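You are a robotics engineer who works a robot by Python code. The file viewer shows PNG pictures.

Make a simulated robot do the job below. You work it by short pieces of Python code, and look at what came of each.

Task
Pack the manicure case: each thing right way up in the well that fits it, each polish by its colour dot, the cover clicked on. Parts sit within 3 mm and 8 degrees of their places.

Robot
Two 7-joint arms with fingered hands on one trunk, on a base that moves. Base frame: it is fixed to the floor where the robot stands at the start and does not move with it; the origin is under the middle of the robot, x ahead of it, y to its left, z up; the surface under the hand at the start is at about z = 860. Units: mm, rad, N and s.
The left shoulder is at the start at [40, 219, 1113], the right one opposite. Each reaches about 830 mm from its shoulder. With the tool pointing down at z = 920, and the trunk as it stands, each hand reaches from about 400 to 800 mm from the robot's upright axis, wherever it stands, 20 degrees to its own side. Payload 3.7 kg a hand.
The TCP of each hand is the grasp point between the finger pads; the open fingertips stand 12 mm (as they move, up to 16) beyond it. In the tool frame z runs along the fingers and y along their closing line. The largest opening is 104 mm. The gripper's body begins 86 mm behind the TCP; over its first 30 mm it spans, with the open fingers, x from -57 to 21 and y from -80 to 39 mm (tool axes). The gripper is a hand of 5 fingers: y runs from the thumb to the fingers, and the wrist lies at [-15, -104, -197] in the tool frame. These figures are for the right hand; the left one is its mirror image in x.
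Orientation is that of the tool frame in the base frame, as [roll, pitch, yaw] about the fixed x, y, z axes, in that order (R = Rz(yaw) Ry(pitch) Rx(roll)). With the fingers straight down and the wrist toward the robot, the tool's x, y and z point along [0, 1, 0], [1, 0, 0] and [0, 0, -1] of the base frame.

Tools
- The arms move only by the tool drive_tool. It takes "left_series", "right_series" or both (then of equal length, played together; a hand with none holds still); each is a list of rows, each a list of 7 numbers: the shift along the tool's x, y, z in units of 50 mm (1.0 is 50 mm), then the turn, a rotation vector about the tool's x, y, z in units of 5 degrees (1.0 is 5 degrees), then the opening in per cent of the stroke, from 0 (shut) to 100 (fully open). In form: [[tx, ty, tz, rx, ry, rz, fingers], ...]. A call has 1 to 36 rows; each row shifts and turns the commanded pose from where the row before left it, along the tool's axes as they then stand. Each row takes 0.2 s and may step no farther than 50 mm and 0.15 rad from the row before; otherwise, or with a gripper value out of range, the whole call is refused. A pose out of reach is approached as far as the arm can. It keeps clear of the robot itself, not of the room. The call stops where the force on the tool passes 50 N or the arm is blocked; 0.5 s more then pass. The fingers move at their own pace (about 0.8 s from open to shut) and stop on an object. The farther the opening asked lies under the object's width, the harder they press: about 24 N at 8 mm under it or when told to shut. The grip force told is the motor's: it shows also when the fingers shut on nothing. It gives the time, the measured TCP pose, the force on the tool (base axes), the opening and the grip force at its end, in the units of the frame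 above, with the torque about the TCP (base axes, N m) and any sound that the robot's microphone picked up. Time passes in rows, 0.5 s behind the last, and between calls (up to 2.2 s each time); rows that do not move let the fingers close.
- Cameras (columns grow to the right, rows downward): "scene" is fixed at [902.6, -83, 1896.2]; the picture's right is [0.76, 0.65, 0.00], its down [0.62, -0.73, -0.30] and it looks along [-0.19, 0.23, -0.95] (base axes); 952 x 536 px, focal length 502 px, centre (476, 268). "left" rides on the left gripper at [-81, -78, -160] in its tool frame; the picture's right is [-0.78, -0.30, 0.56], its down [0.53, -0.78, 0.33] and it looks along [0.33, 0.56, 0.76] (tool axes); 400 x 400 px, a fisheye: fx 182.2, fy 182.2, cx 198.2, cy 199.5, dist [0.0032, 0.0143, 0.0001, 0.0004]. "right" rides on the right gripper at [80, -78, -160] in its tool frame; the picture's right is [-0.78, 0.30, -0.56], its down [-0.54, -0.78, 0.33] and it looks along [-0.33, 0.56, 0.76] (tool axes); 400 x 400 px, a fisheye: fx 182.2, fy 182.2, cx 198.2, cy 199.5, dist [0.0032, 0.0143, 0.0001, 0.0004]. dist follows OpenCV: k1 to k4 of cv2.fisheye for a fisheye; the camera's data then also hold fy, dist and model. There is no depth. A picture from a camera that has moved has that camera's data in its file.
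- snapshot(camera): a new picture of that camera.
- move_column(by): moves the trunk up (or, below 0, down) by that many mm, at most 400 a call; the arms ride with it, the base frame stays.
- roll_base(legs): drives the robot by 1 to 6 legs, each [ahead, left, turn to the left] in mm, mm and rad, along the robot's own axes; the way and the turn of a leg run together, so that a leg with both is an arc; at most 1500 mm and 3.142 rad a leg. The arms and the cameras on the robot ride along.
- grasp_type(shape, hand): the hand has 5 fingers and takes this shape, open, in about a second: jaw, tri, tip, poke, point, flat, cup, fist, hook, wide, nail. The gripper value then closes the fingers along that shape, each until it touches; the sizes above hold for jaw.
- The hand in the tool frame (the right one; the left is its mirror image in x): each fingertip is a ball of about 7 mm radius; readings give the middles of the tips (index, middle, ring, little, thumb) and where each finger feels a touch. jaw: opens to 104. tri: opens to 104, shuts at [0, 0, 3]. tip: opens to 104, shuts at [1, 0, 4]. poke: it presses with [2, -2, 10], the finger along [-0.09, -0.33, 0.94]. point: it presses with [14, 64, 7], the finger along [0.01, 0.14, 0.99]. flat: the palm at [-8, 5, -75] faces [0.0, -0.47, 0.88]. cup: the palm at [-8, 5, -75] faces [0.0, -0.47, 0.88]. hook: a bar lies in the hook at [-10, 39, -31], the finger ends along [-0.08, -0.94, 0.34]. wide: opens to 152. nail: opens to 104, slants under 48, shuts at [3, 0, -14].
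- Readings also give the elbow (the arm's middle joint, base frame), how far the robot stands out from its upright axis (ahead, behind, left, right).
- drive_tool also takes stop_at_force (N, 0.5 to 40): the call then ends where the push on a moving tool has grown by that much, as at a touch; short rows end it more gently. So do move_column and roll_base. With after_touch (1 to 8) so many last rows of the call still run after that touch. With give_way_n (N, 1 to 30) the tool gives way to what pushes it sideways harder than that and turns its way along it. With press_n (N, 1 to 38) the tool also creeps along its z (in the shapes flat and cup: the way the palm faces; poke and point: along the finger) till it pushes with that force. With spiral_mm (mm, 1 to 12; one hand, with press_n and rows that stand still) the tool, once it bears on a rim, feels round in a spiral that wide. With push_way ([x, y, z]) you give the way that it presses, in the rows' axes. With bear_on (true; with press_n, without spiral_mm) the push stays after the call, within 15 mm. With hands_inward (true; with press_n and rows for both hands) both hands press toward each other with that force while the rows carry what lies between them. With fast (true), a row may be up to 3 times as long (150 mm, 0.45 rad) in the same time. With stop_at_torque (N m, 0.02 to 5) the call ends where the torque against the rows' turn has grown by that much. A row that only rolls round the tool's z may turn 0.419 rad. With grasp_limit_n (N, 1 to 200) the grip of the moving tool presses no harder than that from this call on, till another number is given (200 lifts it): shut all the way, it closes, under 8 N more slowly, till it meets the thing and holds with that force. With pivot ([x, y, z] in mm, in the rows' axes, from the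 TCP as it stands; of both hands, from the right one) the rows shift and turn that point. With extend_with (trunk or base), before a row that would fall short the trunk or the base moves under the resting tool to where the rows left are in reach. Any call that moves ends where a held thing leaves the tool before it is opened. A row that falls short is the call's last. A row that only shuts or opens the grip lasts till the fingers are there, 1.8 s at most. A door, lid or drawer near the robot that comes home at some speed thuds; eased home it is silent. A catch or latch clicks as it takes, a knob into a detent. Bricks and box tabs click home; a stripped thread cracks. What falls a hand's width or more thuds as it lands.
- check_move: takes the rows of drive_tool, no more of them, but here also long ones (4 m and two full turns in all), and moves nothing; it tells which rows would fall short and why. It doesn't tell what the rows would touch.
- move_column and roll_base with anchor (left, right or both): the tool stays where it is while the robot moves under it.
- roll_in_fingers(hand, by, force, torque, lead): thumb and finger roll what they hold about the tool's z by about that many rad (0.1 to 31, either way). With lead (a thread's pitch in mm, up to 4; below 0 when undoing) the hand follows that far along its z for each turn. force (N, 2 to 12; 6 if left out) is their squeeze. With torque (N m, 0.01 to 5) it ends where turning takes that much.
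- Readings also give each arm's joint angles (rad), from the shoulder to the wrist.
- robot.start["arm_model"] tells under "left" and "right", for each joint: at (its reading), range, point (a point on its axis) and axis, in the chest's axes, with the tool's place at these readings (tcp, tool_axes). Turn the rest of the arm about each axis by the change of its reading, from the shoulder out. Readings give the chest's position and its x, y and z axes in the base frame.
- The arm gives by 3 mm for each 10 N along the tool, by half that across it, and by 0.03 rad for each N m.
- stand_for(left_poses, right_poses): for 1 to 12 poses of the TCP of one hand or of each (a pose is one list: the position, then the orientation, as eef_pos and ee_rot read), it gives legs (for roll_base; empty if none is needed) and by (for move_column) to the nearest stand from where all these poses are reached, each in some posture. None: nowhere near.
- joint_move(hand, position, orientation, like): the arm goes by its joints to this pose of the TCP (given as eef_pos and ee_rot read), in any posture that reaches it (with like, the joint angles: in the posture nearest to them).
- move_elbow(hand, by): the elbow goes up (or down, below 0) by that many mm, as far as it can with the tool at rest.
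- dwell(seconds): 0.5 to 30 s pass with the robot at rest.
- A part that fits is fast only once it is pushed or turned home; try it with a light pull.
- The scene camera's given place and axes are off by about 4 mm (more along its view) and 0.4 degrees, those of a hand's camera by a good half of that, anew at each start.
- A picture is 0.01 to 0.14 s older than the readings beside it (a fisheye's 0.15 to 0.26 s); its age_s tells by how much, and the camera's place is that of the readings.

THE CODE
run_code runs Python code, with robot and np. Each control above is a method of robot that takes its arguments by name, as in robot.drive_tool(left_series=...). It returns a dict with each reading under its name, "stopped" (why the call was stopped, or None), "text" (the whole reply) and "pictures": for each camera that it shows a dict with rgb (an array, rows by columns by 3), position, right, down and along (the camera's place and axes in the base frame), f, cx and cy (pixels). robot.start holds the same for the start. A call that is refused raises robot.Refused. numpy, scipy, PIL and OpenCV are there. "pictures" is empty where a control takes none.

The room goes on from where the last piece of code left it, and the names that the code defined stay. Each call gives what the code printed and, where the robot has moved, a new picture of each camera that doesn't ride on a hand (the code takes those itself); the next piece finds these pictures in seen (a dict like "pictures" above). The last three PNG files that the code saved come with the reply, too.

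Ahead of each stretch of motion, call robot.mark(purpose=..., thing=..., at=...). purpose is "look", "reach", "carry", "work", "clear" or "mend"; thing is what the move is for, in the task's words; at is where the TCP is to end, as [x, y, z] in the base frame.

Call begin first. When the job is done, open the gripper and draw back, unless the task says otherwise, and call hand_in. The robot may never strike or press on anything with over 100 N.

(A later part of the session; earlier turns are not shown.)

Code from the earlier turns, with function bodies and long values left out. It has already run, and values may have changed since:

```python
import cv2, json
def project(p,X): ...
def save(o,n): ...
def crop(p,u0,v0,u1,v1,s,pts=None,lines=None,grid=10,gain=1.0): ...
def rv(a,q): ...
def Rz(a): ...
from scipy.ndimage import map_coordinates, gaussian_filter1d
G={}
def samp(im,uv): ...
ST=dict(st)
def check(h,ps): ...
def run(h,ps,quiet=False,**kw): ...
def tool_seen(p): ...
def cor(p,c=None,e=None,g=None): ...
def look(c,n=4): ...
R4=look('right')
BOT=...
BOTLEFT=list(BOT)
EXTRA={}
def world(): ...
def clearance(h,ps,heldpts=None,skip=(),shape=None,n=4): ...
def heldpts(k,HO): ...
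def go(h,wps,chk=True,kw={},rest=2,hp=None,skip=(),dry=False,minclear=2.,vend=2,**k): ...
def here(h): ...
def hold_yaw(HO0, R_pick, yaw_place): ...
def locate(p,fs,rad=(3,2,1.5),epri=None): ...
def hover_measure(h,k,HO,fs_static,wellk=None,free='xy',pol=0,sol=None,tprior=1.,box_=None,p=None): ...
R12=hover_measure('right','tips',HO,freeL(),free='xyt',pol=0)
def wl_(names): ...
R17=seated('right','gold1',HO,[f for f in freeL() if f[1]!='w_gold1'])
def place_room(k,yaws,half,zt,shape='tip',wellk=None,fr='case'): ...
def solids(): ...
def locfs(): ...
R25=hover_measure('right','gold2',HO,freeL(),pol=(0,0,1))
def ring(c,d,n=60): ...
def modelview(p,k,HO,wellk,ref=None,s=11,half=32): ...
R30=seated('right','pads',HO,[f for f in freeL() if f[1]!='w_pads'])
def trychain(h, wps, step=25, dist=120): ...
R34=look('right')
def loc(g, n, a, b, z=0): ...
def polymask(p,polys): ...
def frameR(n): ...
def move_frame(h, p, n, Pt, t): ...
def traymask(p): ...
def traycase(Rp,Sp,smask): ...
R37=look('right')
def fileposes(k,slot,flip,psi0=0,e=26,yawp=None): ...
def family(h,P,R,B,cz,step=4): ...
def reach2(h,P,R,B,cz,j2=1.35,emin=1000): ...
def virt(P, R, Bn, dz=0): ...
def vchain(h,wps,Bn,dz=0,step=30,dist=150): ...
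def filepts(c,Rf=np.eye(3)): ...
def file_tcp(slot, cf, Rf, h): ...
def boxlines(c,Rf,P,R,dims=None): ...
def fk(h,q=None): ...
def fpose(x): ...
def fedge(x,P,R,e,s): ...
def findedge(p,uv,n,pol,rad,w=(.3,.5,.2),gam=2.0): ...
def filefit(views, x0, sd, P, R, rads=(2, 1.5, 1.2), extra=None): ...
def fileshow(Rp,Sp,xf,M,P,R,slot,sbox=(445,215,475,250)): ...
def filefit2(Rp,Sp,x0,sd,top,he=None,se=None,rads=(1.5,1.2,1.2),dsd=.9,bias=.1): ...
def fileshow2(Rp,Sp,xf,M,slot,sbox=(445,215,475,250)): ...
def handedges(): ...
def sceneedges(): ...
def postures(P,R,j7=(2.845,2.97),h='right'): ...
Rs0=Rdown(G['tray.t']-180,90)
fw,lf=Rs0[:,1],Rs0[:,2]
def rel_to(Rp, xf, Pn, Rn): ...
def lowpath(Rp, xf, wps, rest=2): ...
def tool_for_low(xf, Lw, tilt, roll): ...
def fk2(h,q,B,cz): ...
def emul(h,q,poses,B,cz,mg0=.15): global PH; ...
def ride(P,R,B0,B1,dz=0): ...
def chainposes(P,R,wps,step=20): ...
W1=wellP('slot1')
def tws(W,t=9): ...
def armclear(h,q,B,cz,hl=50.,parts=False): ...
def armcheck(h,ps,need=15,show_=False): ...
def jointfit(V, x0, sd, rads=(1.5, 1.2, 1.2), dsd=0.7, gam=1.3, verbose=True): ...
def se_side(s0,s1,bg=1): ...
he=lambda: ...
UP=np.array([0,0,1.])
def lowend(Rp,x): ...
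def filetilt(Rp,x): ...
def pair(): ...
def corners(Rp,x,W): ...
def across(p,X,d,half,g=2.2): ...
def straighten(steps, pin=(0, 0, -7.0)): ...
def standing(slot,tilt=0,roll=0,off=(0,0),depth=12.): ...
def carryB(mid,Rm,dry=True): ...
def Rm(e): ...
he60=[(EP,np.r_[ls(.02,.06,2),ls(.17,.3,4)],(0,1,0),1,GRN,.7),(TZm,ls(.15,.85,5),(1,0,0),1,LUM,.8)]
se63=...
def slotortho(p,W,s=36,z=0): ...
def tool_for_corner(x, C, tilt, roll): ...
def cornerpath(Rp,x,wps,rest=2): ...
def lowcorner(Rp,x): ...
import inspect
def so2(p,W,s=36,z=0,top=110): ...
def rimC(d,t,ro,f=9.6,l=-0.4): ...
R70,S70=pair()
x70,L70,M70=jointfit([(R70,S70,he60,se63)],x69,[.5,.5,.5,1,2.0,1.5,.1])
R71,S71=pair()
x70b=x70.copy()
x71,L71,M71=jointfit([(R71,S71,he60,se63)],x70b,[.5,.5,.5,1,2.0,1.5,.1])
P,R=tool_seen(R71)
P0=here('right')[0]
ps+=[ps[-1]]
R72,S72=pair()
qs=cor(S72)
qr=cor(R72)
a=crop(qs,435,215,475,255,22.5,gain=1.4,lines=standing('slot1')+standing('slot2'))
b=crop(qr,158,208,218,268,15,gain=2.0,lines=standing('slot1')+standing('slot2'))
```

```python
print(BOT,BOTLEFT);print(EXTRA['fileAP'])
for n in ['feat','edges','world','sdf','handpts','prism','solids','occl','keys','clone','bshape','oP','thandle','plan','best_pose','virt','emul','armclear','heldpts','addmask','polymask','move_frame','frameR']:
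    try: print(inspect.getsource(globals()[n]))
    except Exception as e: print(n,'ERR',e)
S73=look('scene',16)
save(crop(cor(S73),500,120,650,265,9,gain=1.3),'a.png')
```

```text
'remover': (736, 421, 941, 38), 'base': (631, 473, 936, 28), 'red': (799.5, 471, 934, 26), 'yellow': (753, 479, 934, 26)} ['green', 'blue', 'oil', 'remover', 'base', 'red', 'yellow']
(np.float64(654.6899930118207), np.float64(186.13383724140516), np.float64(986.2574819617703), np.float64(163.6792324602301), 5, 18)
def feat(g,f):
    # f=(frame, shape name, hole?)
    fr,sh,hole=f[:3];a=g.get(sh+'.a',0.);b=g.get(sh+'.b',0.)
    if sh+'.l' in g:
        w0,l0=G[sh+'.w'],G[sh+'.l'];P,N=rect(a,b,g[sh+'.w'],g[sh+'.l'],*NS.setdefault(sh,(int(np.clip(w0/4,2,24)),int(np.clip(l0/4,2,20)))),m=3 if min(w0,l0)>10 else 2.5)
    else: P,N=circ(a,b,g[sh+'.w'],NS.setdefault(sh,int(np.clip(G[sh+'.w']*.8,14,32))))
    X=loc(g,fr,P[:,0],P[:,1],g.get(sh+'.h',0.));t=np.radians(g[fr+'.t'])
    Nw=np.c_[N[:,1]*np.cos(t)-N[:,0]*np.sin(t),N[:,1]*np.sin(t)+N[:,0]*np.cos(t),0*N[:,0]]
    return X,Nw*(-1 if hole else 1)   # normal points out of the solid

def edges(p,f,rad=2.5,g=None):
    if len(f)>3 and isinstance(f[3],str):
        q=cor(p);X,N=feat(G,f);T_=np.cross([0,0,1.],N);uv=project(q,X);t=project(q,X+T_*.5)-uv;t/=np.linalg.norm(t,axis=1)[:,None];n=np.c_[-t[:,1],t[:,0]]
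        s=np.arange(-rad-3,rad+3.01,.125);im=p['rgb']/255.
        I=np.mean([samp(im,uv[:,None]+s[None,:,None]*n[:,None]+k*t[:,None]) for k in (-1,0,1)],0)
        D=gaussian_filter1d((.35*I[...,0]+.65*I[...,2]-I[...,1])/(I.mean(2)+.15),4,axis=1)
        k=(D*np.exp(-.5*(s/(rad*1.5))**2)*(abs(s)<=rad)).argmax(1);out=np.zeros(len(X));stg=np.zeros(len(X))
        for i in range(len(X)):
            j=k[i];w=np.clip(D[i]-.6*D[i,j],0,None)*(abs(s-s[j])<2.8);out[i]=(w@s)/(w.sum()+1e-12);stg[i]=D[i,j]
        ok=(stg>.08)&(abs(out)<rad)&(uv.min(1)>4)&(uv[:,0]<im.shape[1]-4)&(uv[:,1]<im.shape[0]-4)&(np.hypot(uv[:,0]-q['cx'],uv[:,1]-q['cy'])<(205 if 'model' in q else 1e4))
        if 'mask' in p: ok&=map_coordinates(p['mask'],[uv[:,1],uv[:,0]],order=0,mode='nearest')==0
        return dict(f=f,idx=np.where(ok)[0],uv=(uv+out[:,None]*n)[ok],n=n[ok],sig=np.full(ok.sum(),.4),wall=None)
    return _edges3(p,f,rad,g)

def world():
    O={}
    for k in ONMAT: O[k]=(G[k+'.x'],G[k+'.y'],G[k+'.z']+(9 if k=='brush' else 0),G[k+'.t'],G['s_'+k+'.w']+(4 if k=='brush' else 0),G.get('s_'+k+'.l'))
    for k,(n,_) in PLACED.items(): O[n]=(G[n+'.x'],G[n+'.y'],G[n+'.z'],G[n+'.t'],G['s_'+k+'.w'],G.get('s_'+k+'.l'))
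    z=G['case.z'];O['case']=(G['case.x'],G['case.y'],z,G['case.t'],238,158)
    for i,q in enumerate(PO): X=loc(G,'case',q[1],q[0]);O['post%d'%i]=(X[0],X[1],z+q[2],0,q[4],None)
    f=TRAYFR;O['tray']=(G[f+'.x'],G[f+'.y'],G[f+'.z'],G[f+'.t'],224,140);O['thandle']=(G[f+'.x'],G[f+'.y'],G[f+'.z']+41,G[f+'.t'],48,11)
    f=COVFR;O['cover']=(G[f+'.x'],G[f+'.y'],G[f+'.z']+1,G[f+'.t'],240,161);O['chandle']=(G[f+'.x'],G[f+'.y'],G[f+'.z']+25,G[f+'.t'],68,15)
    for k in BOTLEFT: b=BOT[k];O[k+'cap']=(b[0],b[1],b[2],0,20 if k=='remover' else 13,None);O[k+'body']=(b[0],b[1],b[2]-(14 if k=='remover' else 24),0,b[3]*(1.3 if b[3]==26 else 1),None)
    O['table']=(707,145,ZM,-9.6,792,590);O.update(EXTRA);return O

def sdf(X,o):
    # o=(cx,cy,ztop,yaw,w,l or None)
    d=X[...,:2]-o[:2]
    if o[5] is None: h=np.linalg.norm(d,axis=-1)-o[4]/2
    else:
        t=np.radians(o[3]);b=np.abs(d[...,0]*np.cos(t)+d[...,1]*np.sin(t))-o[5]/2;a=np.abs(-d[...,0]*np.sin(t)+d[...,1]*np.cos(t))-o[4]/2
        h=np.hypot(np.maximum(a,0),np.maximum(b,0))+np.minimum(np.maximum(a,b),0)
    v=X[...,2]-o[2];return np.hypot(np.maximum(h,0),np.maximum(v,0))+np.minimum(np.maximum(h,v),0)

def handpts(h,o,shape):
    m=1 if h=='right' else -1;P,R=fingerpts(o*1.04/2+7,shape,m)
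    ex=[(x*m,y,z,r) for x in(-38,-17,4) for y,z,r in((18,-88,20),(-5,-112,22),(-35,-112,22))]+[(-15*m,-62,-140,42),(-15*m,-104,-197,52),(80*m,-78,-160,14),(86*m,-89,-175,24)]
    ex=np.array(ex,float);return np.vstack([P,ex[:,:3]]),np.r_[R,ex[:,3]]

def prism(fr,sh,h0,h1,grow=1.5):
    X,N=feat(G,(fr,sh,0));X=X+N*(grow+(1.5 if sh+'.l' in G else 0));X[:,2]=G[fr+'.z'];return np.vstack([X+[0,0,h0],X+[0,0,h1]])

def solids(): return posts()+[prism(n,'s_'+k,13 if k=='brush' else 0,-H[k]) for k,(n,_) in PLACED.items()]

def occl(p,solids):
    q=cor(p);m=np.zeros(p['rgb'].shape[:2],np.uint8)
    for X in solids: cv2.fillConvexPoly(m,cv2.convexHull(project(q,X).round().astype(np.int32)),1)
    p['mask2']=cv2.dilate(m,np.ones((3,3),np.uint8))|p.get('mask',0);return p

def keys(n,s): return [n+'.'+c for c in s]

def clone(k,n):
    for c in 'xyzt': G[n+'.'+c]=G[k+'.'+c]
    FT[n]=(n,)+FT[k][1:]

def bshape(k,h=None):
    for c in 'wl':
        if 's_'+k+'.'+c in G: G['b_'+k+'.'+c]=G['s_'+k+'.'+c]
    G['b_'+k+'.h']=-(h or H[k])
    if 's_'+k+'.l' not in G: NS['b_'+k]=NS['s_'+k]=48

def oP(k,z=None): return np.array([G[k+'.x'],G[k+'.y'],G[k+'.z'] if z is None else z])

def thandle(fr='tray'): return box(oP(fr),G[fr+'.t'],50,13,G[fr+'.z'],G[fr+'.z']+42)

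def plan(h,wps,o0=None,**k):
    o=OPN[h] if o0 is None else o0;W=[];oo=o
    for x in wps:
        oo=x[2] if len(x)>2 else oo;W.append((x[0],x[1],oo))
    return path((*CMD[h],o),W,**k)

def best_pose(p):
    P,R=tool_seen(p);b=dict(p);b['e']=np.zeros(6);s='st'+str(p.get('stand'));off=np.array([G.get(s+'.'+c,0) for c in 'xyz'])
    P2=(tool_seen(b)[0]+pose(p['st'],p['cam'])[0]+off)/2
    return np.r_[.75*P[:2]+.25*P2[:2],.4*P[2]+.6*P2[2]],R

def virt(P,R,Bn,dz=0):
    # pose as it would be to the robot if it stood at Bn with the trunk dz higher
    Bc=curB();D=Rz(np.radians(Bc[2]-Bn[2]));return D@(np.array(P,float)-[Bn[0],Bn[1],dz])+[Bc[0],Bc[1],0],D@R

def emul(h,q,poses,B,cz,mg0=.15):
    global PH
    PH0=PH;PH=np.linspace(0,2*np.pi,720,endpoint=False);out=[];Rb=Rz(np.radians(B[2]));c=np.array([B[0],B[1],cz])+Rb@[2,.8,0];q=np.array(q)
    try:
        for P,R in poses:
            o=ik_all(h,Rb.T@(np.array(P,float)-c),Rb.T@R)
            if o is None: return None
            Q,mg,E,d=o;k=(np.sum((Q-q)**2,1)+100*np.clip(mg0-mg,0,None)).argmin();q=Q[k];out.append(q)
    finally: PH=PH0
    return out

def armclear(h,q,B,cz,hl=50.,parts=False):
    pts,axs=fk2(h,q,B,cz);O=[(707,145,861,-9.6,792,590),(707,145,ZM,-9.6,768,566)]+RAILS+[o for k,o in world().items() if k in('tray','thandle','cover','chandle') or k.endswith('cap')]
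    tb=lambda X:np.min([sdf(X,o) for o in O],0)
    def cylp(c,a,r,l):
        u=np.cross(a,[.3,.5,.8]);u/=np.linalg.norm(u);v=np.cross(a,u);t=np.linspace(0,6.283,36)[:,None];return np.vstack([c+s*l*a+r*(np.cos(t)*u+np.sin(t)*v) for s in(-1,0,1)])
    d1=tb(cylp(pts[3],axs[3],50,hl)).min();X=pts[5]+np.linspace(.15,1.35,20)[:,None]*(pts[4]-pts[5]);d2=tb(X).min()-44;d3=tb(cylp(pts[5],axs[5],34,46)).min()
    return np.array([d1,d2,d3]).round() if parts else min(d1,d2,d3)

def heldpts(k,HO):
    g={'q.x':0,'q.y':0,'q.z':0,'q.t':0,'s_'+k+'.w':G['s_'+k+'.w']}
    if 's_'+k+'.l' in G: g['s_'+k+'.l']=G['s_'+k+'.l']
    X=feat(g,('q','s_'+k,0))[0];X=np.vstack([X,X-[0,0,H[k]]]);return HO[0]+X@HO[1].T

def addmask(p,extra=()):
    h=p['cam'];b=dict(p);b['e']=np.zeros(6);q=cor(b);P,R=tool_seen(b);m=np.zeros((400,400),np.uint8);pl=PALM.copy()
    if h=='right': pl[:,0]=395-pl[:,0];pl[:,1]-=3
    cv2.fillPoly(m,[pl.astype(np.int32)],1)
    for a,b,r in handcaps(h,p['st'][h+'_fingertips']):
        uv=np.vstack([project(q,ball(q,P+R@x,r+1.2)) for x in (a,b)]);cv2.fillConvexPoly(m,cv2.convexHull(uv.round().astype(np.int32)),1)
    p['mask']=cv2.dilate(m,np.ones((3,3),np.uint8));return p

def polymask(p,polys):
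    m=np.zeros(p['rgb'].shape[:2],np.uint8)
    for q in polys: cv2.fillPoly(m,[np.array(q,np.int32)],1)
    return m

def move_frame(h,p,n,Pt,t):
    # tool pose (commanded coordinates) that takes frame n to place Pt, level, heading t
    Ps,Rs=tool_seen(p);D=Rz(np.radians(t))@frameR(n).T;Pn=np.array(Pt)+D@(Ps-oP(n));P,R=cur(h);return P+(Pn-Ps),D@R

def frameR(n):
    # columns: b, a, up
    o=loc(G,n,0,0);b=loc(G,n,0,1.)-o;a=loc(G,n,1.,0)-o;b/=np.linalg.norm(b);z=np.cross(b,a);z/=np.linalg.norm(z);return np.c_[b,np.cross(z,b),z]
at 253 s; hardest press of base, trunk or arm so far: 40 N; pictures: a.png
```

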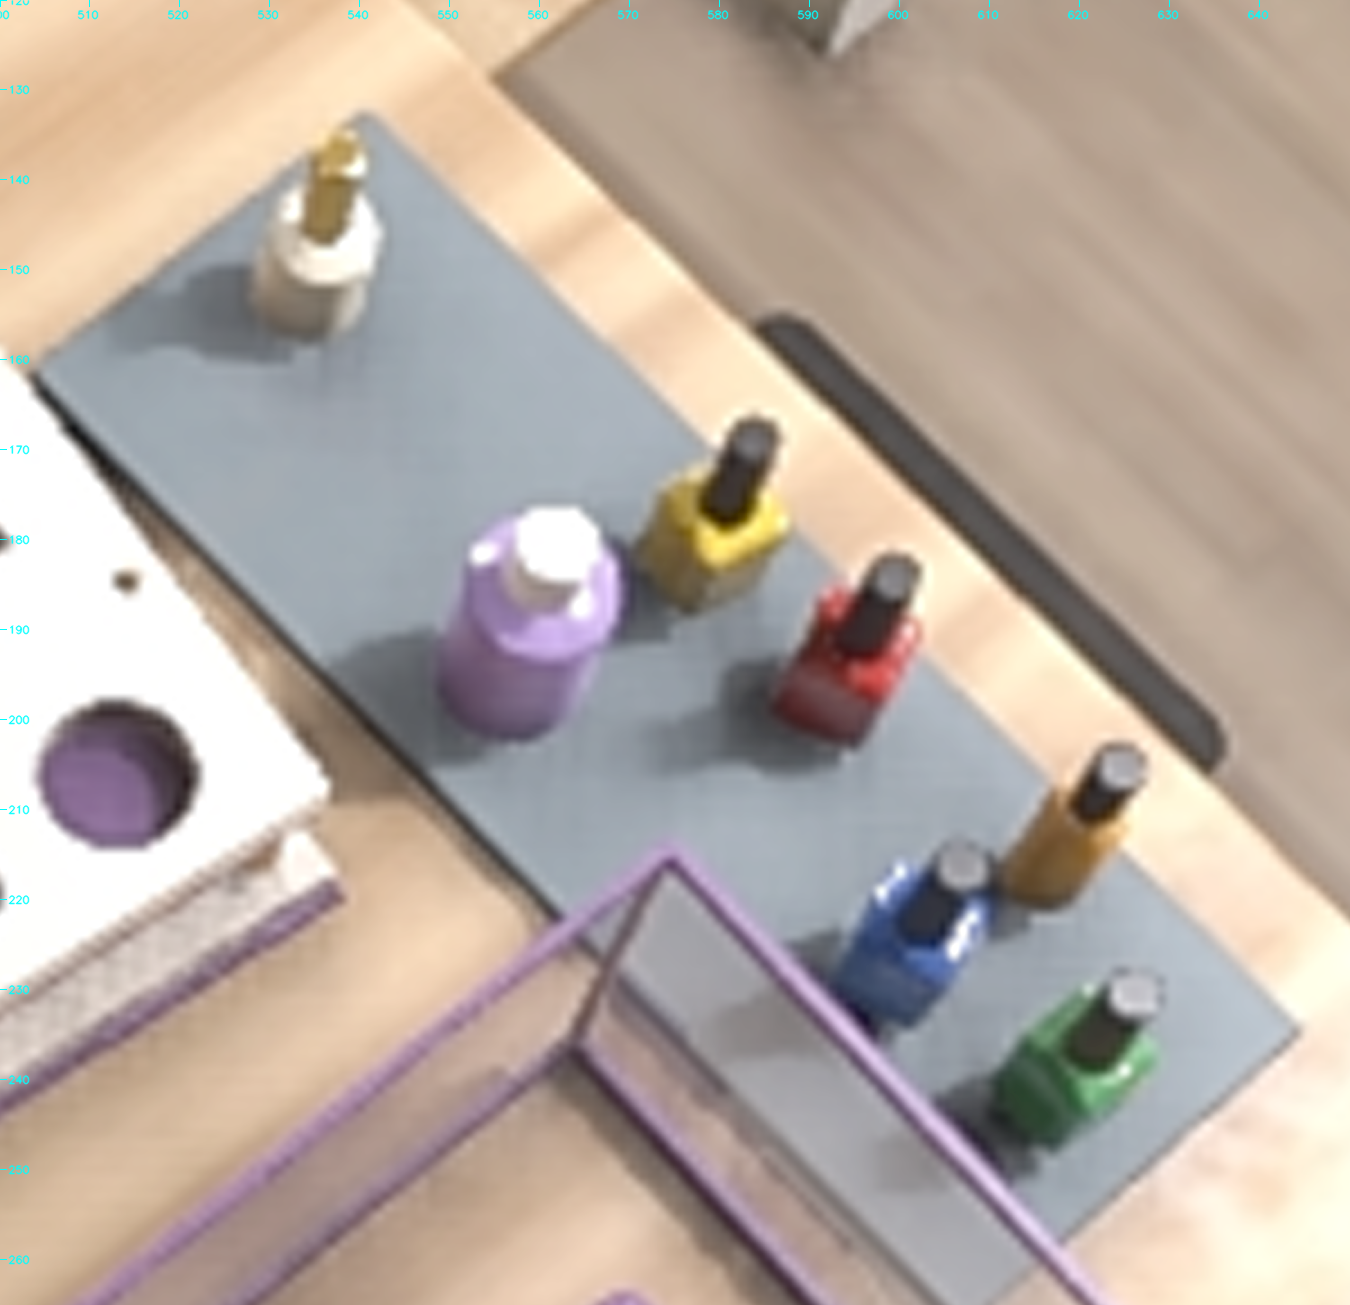

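```python
pics={k:v for k,v in globals().items() if isinstance(v,dict) and 'rgb' in v and 'cam' in v and v['cam']!='scene'}
Xb=np.array([b[:3] for b in BOT.values()])-[0,0,30.]
lst=[]
for k,p in pics.items():
    if len(k)>4 or k[0] not in 'RL' or not k[1:].isdigit(): continue
    try: q=cor(p)
    except Exception: continue
    uv=project(q,Xb);d=np.linalg.norm(Xb-q['position'],axis=1);ins=np.hypot(uv[:,0]-200,uv[:,1]-200)<190
    lst.append((d.mean().round(),k,int(ins.sum()),q['position'].round(),uv.mean(0).round()))
for l in sorted(lst,key=lambda a:a[0])[:25]: print(l)
```

```text
(np.float64(286.0), 'R21', 2, array([ 614.,  305., 1056.]), array([32., 82.]))
(np.float64(294.0), 'R20', 2, array([ 612.,  303., 1068.]), array([33., 88.]))
(np.float64(310.0), 'R4', 3, array([ 797.,  319., 1172.]), array([  6., 232.]))
(np.float64(320.0), 'R13', 6, array([ 530.,  365., 1056.]), array([101.,  63.]))
(np.float64(322.0), 'R37', 6, array([ 575.,  362., 1112.]), array([ 69., 112.]))
(np.float64(326.0), 'R22', 4, array([ 613.,  305., 1121.]), array([ 38., 115.]))
(np.float64(328.0), 'R12', 7, array([ 531.,  365., 1072.]), array([97., 71.]))
(np.float64(328.0), 'R30', 7, array([ 541.,  327., 1060.]), array([216., 123.]))
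(np.float64(330.0), 'R36', 6, array([ 574.,  362., 1124.]), array([ 69., 117.]))
(np.float64(332.0), 'R29', 7, array([ 544.,  324., 1073.]), array([210., 126.]))
(np.float64(340.0), 'L13', 7, array([ 596.,  228., 1052.]), array([106., 260.]))
(np.float64(341.0), 'R35', 7, array([ 574.,  359., 1139.]), array([ 70., 122.]))
(np.float64(343.0), 'R26', 6, array([ 536.,  293., 1056.]), array([145.,  66.]))
(np.float64(349.0), 'L12', 7, array([ 592.,  230., 1069.]), array([114., 258.]))
(np.float64(351.0), 'R34', 7, array([ 574.,  357., 1153.]), array([ 74., 122.]))
(np.float64(352.0), 'R25', 7, array([ 535.,  293., 1071.]), array([143.,  72.]))
(np.float64(358.0), 'R38', 7, array([ 574.,  362., 1164.]), array([ 68., 132.]))
(np.float64(367.0), 'R31', 7, array([ 540.,  327., 1130.]), array([195., 145.]))
(np.float64(372.0), 'L5', 7, array([ 508.,  272., 1051.]), array([106., 211.]))
(np.float64(376.0), 'R17', 7, array([ 532.,  237., 1056.]), array([247., 134.]))
(np.float64(378.0), 'R11', 0, array([ 827.,  114., 1054.]), array([-119.,  112.]))
(np.float64(381.0), 'L4', 7, array([ 508.,  270., 1070.]), array([114., 213.]))
(np.float64(383.0), 'R16', 7, array([ 534.,  234., 1072.]), array([241., 138.]))
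(np.float64(390.0), 'R10', 0, array([ 826.,  117., 1088.]), array([-102.,  129.]))
(np.float64(420.0), 'R7', 0, array([ 861.,   71., 1053.]), array([-185.,  176.]))
at 253 s; hardest press of base, trunk or arm so far: 40 N; pictures: none, as the robot has not moved
```

```python
def bcrop(p,W=600,Hh=420):
    q=cor(p);X=np.vstack([np.array([b[:3] for b in BOT.values()])-[0,0,z] for z in(-8,75)]);uv=project(q,X);c=(uv.min(0)+uv.max(0))/2;e=(uv.max(0)-uv.min(0))/2+14
    s=min(W/2/e[0],Hh/2/e[1]);return crop(q,c[0]-W/2/s,c[1]-Hh/2/s,c[0]+W/2/s+.01,c[1]+Hh/2/s+.01,s,gain=1.3)[:Hh,:W]
save(np.vstack([np.hstack([bcrop(globals()[k]) for k in row]) for row in(['R4','R12','R30'],['R37','L13','R25'],['R34','L5','R17'])]),'a.png')
```

```text
at 253 s; hardest press of base, trunk or arm so far: 40 N; pictures: a.png
```

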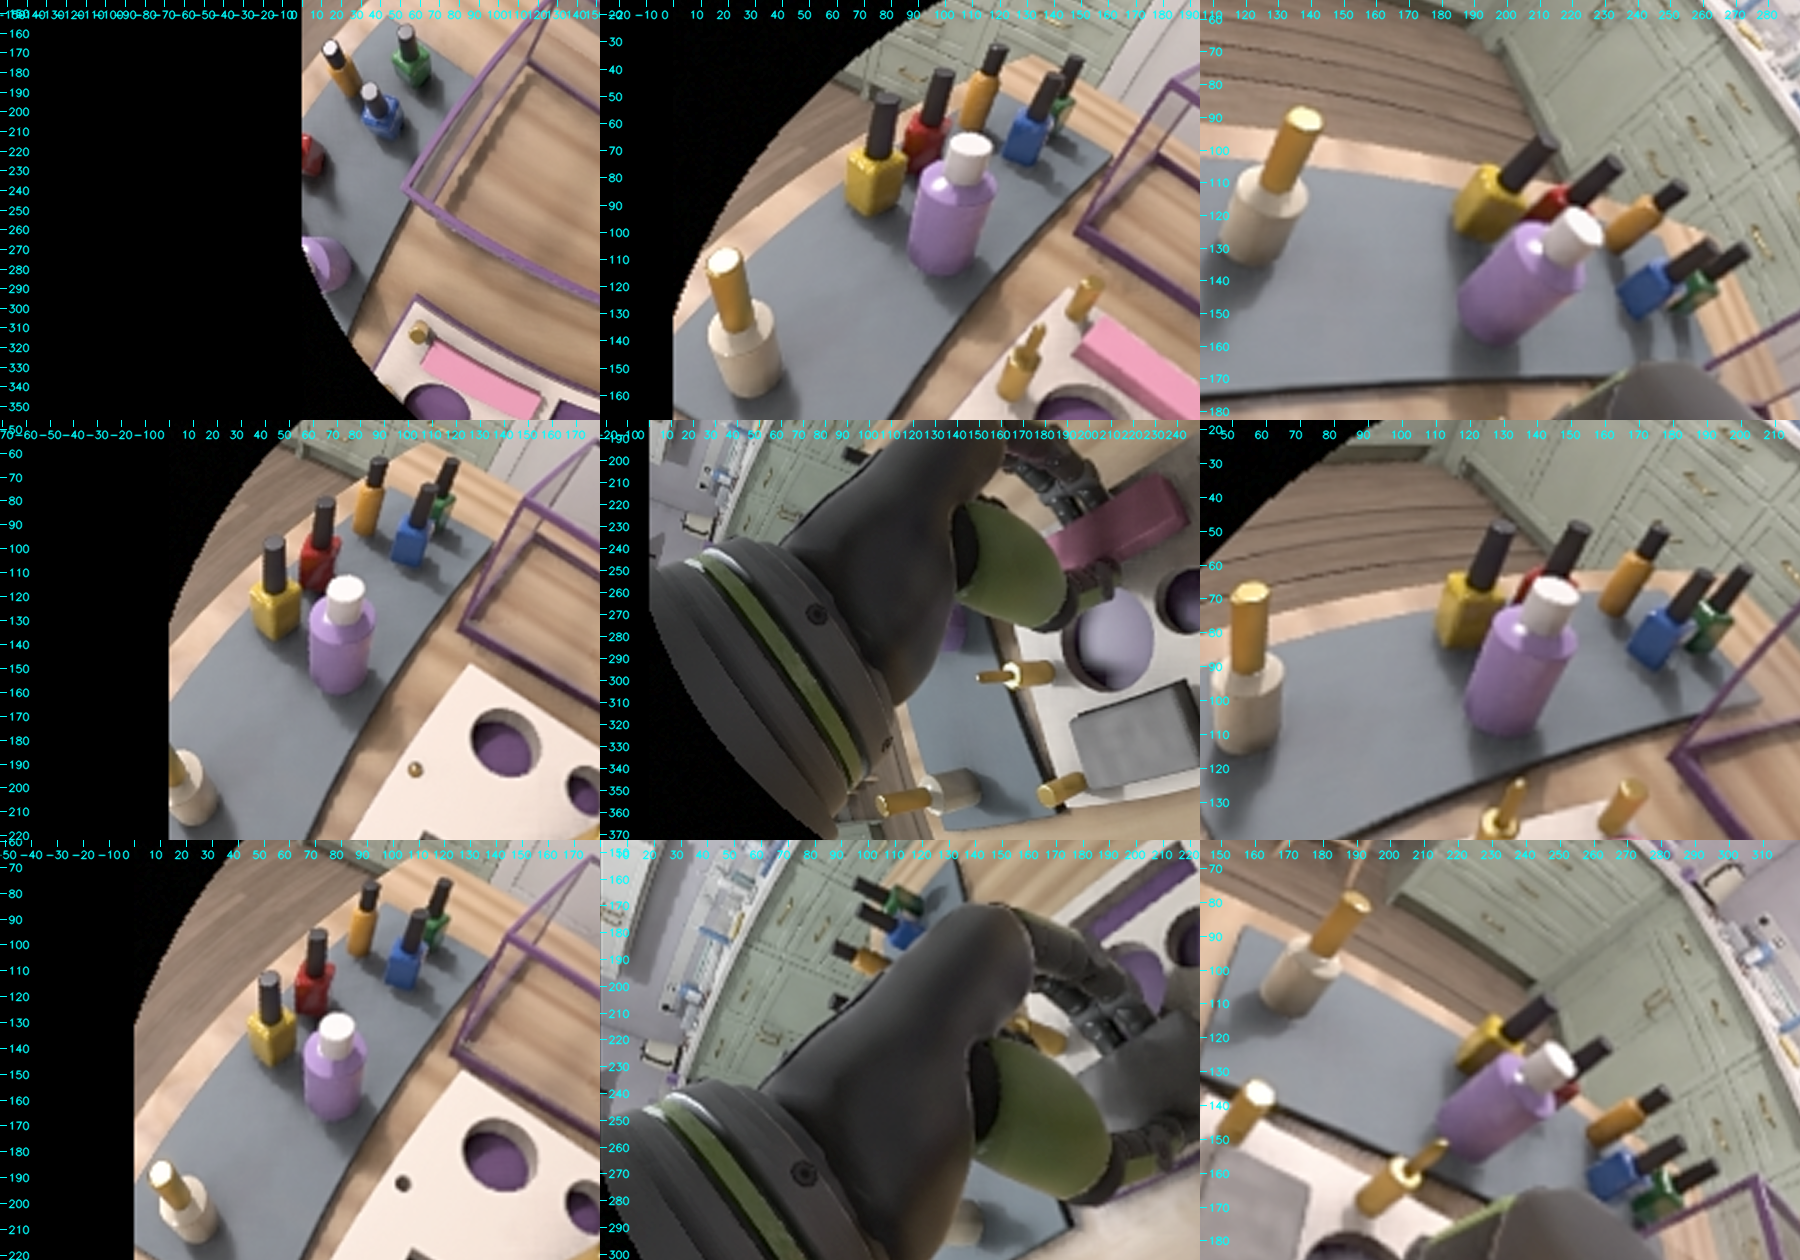

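```python
KIND=dict(green='pol',blue='pol',red='pol',yellow='pol',oil='oil',base='base',remover='remover')
BS={'pol':dict(w=24.,hb=33.,c=3.,wt=17.,dc=12.,H=66.,rr=1.5),'oil':dict(w=19.,hb=44.,c=3.,wt=13.,dc=11.5,H=66.),'base':dict(w=26.,hb=35.,c=3.,wt=19.,dc=12.,H=68.),'remover':dict(w=36.,hb=54.,c=4.,wt=26.,dc=19.,H=73.)}
def ring(w,z,rr=None,n=32):
    if rr is None: a=np.arange(n)*2*np.pi/n;return np.c_[np.cos(a)*w/2,np.sin(a)*w/2,np.full(n,z)]
    a=np.concatenate([np.pi/2*k+np.array([0,np.pi/4,np.pi/2]) for k in range(4)]);c=np.repeat([[1,1],[-1,1],[-1,-1],[1,-1]],3,0)*(w/2-rr);return np.c_[c+rr*np.c_[np.cos(a),np.sin(a)],np.full(12,z)]
def bparts(s):
    rr=s.get('rr');return [np.vstack([ring(s['w'],0,rr),ring(s['w'],s['hb'],rr),ring(s['wt'],s['hb']+s['c'],rr)]),np.vstack([ring(s['dc'],s['hb']+s['c']),ring(s['dc'],s['H'])])]
def bposeof(b): return np.array([b['x'],b['y'],b['z']]),rv(np.array([1.,0,0]),np.radians(b.get('a',0)))@rv(np.array([0,1.,0]),np.radians(b.get('b',0)))@Rz(np.radians(b['t']))
def bworld(k,b,S=None): P,R=bposeof(b);return [P+X@R.T for X in bparts((S or BS)[KIND[k]])]
def hullsamp(uv,step=1.5):
    h=cv2.convexHull(uv.astype(np.float32),returnPoints=False)[:,0];c=uv[h].mean(0);a=h;b=np.roll(h,-1);L=np.linalg.norm(uv[b]-uv[a],axis=1);cs=np.r_[0,np.cumsum(L)]
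    s=np.arange(step/2,cs[-1],step);i=np.searchsorted(cs,s)-1;f=(s-cs[i])/L[i];t=(uv[b]-uv[a])[i]/L[i,None];n=np.c_[t[:,1],-t[:,0]];m=uv[a[i]]*(1-f[:,None])+uv[b[i]]*f[:,None];n*=np.sign(np.sum((m-c)*n,1))[:,None]
    # drop samples at sharp corners
    at=lambda s:t[np.clip(np.round((s%cs[-1]-step/2)/step).astype(int),0,len(t)-1)];ok=np.sum(at(s-step)*at(s+step),1)>.45
    return a[i][ok],b[i][ok],f[ok],m[ok],n[ok]
def inhull(uv,pts,grow=1.):
    h=cv2.convexHull(uv.astype(np.float32));return np.array([cv2.pointPolygonTest(h,(float(x),float(y)),True)>-grow for x,y in pts],bool)
def coledge(p,uv,n,rad,gam=1.4):
    t=np.c_[n[:,1],-n[:,0]];s=np.arange(-rad-2,rad+2.01,.125);im=(p['rgb']/255.)**gam
    I=np.mean([samp(im,uv[:,None]+s[None,:,None]*n[:,None]+k*t[:,None]) for k in(-.4,0,.4)],0);Y=I@[.3,.59,.11];F=np.stack([Y,.45*(I[...,0]-Y),.45*(I[...,2]-Y)],-1)
    d=F[:,(s>1)&(s<2.6)].mean(1)-F[:,(s<-1)&(s>-2.6)].mean(1);nd=np.linalg.norm(d,axis=1);D=np.einsum('ijk,ik->ij',gaussian_filter1d(F,3,axis=1,order=1)*8,d/(nd[:,None]+1e-9))
    k=(D*np.exp(-.5*(s/rad)**2)*(abs(s)<=rad)).argmax(1);out=[]
    for i,j in enumerate(k):
        ww=np.clip(D[i]-.5*D[i,j],0,None)*(abs(s-s[j])<1.4);out.append((ww@s)/(ww.sum()+1e-12))
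    dy=d[:,0]/(nd+1e-9);return np.array(out),D[np.arange(len(k)),k],dy
def bedges(p,k,B,rad,others=(),q=None,step=1.5,mask=None):
    q=q or cor(p);parts=bworld(k,B[k]);U=[project(q,X) for X in parts];out=[];dk=np.linalg.norm(parts[0].mean(0)-q['position'])
    oc=[project(q,X) for o in B if o!=k and np.linalg.norm(bposeof(B[o])[0]+[0,0,20]-q['position'])<dk for X in bworld(o,B[o])]+[project(q,X) for X in others]
    mask=p.get('mask') if mask is None else mask
    for j in(0,1):
        a,b,f,m,n=hullsamp(U[j],step)
        ok=(m.min(1)>5)&(m[:,0]<p['rgb'].shape[1]-5)&(m[:,1]<p['rgb'].shape[0]-5)&(np.hypot(m[:,0]-q['cx'],m[:,1]-q['cy'])<(200 if 'model' in q else 1e4))
        if j==0: ok&=~inhull(U[1],m,1.5)
        else: ok&=~((a<32)&(b<32))
        for u in oc: ok&=~inhull(u,m,1.5)
        if mask is not None: ok&=map_coordinates(mask,[m[:,1],m[:,0]],order=0,mode='nearest')==0
        if not ok.any(): continue
        a,b,f,m,n=[v[ok] for v in(a,b,f,m,n)];o,st,dy=coledge(p,m,n,rad);ok=(st>.018)&(abs(o)<rad)
        if ok.any(): out.append(dict(j=j,a=a[ok],b=b[ok],f=f[ok],m=(m+o[:,None]*n)[ok],n=n[ok],sig=(.22+.008/st+.25*(1-abs(dy)))[ok],dy=dy[ok]))
    return out
def bres(q,parts,e,sh=(0,0),bias=0):
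    X=parts[e['j']];uv=project(q,X[e['a']]*(1-e['f'][:,None])+X[e['b']]*e['f'][:,None])+sh;return np.sum((uv-e['m'])*e['n'],1)+bias*e['dy']
def bshow(p,B,ks,E=(),s=14,size=44,sh=None,gain=1.3):
    q=cor(p);ims=[]
    for k in ks:
        U=[project(q,X)+(0 if sh is None else sh) for X in bworld(k,B[k])];c=(np.vstack(U).min(0)+np.vstack(U).max(0))/2;o=c-size/2;im=crop(q,o[0],o[1],o[0]+size+.01,o[1]+size+.01,s,gain=gain,grid=0)[:int(size*s),:int(size*s)].copy();tf=lambda u:(((u-o)*s-.5)*16).round().astype(np.int32)
        for u in U: cv2.polylines(im,[tf(cv2.convexHull(u.astype(np.float32))[:,0])],True,(255,0,0),1,cv2.LINE_AA,4)
        if KIND[k]=='pol':
            for i in(1,4,7,10): cv2.polylines(im,[tf(U[0][[i,i+12,i+24]])],False,(255,128,0),1,cv2.LINE_AA,4)
        for kk,e in E:
            if kk==k:
                for u in e['m']: cv2.circle(im,tuple(tf(u)),30,(0,255,255),-1,cv2.LINE_AA,4)
        ims.append(im)
    return ims
BB={k:dict(x=b[0],y=b[1],z=867.7,t=0.) for k,b in BOT.items()}
# first headings from the scene picture
for k,t in dict(yellow=-15,red=10,blue=10,green=-20).items(): BB[k]['t']=t
save(np.vstack([np.hstack(bshow(p,BB,list(BOT),s=5.8)) for p in(S73,R12,R37,R34,R25,R4)]),'a.png')
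```

```text
at 253 s; hardest press of base, trunk or arm so far: 40 N; pictures: a.png
```

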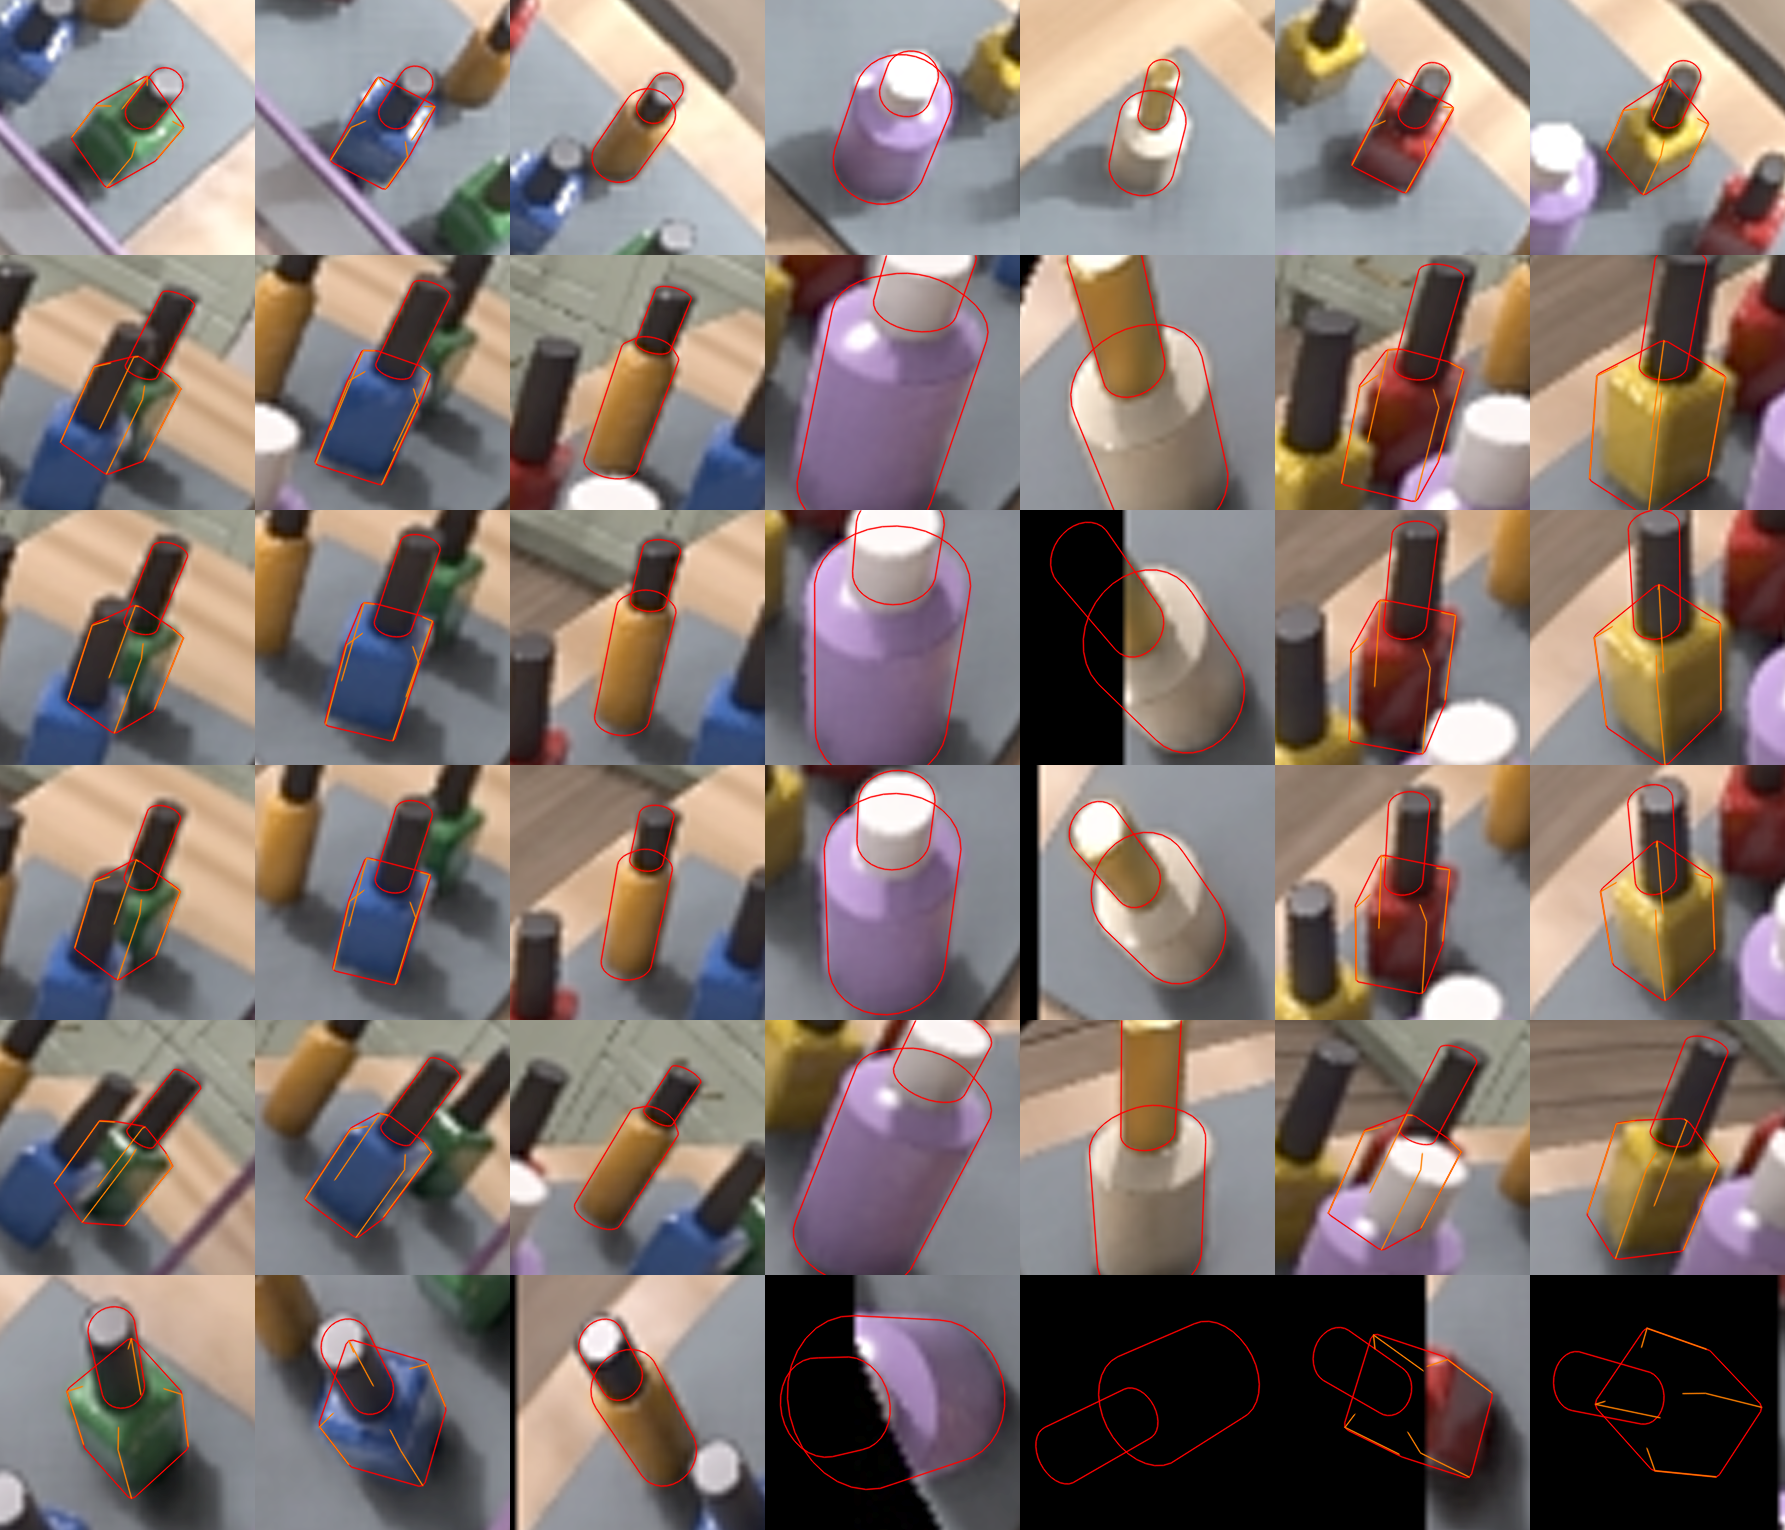

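```python
def bfit(views,B,ks,pose='xyt',shape=True,rads=(2,1.5,1.2),vsd=.5,psd=.2,pri={},others=None,zsd=1.,verbose=True):
    names=[(k,c) for k in ks for c in pose if not(c=='t' and KIND[k]!='pol')];sn=[(kd,c) for kd in dict.fromkeys(KIND[k] for k in ks) for c in BS[kd]] if shape else []
    Q=[cor(p) for p in views];nv=len(views);nk=len(ks);x=np.r_[[B[k].get(c,0.) for k,c in names],[BS[k][c] for k,c in sn],0,0,0,np.zeros(2*nv),np.zeros(2*nv*nk)];x0=x.copy()
    sd=np.r_[[pri.get(c,20.) for k,c in names],[1. if c in('c','rr') else 3. for k,c in sn],zsd,.3,.3,[vsd*(.5 if p['cam']=='scene' else 1) for p in views for _ in(0,1)],[psd]*(2*nv*nk)];n1=len(names);n2=n1+len(sn);z0={k:B[k]['z'] for k in ks}
    def un(x):
        B2={k:dict(v) for k,v in B.items()};S2={k:dict(v) for k,v in BS.items()}
        for k in ks: B2[k]['z']=z0[k]
        for (k,c),v in zip(names,x): B2[k][c]=v
        for (k,c),v in zip(sn,x[n1:]): S2[k][c]=v
        for k in ks: B2[k]['z']+=x[n2]
        return B2,S2,x[n2+1:n2+3],x[n2+3:n2+3+2*nv].reshape(nv,2),x[n2+3+2*nv:].reshape(nv,nk,2)
    for rad in rads:
        E=[(i,ki,k,e) for i,p in enumerate(views) for ki,k in enumerate(ks) for e in bedges(p,k,B,rad,others(p) if others else (),q=dict(Q[i],cx=Q[i]['cx']+un(x)[3][i][0],cy=Q[i]['cy']+un(x)[3][i][1]))]
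        def rs(x):
            B2,S2,bi,vs,ps=un(x);W={k:bworld(k,B2[k],S2) for k in ks}
            z=np.concatenate([bres(Q[i],W[k],e,vs[i]+ps[i,ki],bi[int(views[i]['cam']=='scene')])/e['sig'] for i,ki,k,e in E]);return np.r_[np.sign(z)*np.sqrt(2*np.log1p(z*z/2)+1e-18)*.7,(x-x0)/sd]
        for it in range(6):
            r0=rs(x);J=np.stack([(rs(x+np.eye(len(x))[i]*1e-3)-r0)/1e-3 for i in range(len(x))],1);dx=-np.linalg.solve(J.T@J,J.T@r0);a=1.
            while a>.05 and np.sum(rs(x+a*dx)**2)>np.sum(r0**2): a/=2
            x=x+a*dx
            if abs(a*dx).max()<.03: break
        B2,S2,bi,vs,ps=un(x)
        for k in ks: B[k].update(B2[k])
        for k in S2: BS[k].update(S2[k])
    s=np.sqrt(np.diag(np.linalg.inv(J.T@J)))
    if verbose:
        for k in ks: print(k,' '.join('%s=%.1f(%.1f)'%(c,B[k][c],s[i]) for i,(kk,c) in enumerate(names) if kk==k),'z=%.1f'%B[k]['z'])
        for kd in dict.fromkeys(k for k,c in sn): print(kd,' '.join('%s=%.1f(%.1f)'%(c,BS[kd][c],s[n1+i]) for i,(kk,c) in enumerate(sn) if kk==kd))
        print('bias',bi.round(2),'view shifts',vs.round(1).tolist(),'pts',len(r0)-len(x),'median',np.median(abs(r0[:-len(x)])).round(2))
    return [[(k,e) for j,ki,k,e in E if j==i] for i in range(nv)],vs
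import time;t0=time.time()
VB=[S73,R12,R37,R34,R25,R4,R30,R17]
def covparts(p):
    if p['cam']!='scene': return []
    c=[loc(G,'cov',a,b,z) for a,b in[(118,-78.5),(118,78.5)] for z in(-3,2)];return [np.array(c)]
EB,vsB=bfit(VB,BB,list(BOT),others=covparts);print(time.time()-t0)
save(np.vstack([np.hstack(bshow(p,BB,list(BOT),EB[i],s=5.8,sh=vsB[i])) for i,p in enumerate(VB[:6])]),'a.png')
```

```text
green x=904.5(0.5) y=418.0(0.4) t=-13.3(1.3) z=869.9
blue x=855.6(0.4) y=418.0(0.3) t=9.1(0.9) z=869.9
oil x=869.2(0.4) y=463.3(0.4) z=869.9
remover x=736.1(0.3) y=421.8(0.3) z=869.9
base x=631.8(0.2) y=472.9(0.4) z=869.9
red x=801.0(0.4) y=468.6(0.4) t=13.3(0.9) z=869.9
yellow x=754.9(0.3) y=476.6(0.4) t=-19.2(1.2) z=869.9
pol w=24.2(0.2) hb=30.6(0.4) c=3.2(0.8) wt=17.5(1.8) dc=13.5(0.1) H=65.9(0.2) rr=2.2(0.3)
oil w=19.4(0.2) hb=38.6(1.1) c=3.0(1.0) wt=13.0(3.0) dc=13.1(0.2) H=64.2(0.4)
remover w=37.5(0.1) hb=48.0(0.3) c=4.2(0.9) wt=26.8(2.5) dc=19.5(0.2) H=70.1(0.2)
base w=27.7(0.1) hb=30.2(0.3) c=3.0(1.0) wt=19.0(3.0) dc=13.3(0.1) H=65.5(0.3)
bias [0.07 0.  ] view shifts [[-0.1, 0.1], [-0.2, -0.1], [-0.5, -0.2], [0.2, 0.3], [-0.1, -0.1], [-0.3, 0.2], [-0.3, -0.1], [-0.3, -0.2]] pts 2570 median 0.35
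45.48479652404785
at 253 s; hardest press of base, trunk or arm so far: 40 N; pictures: a.png
```

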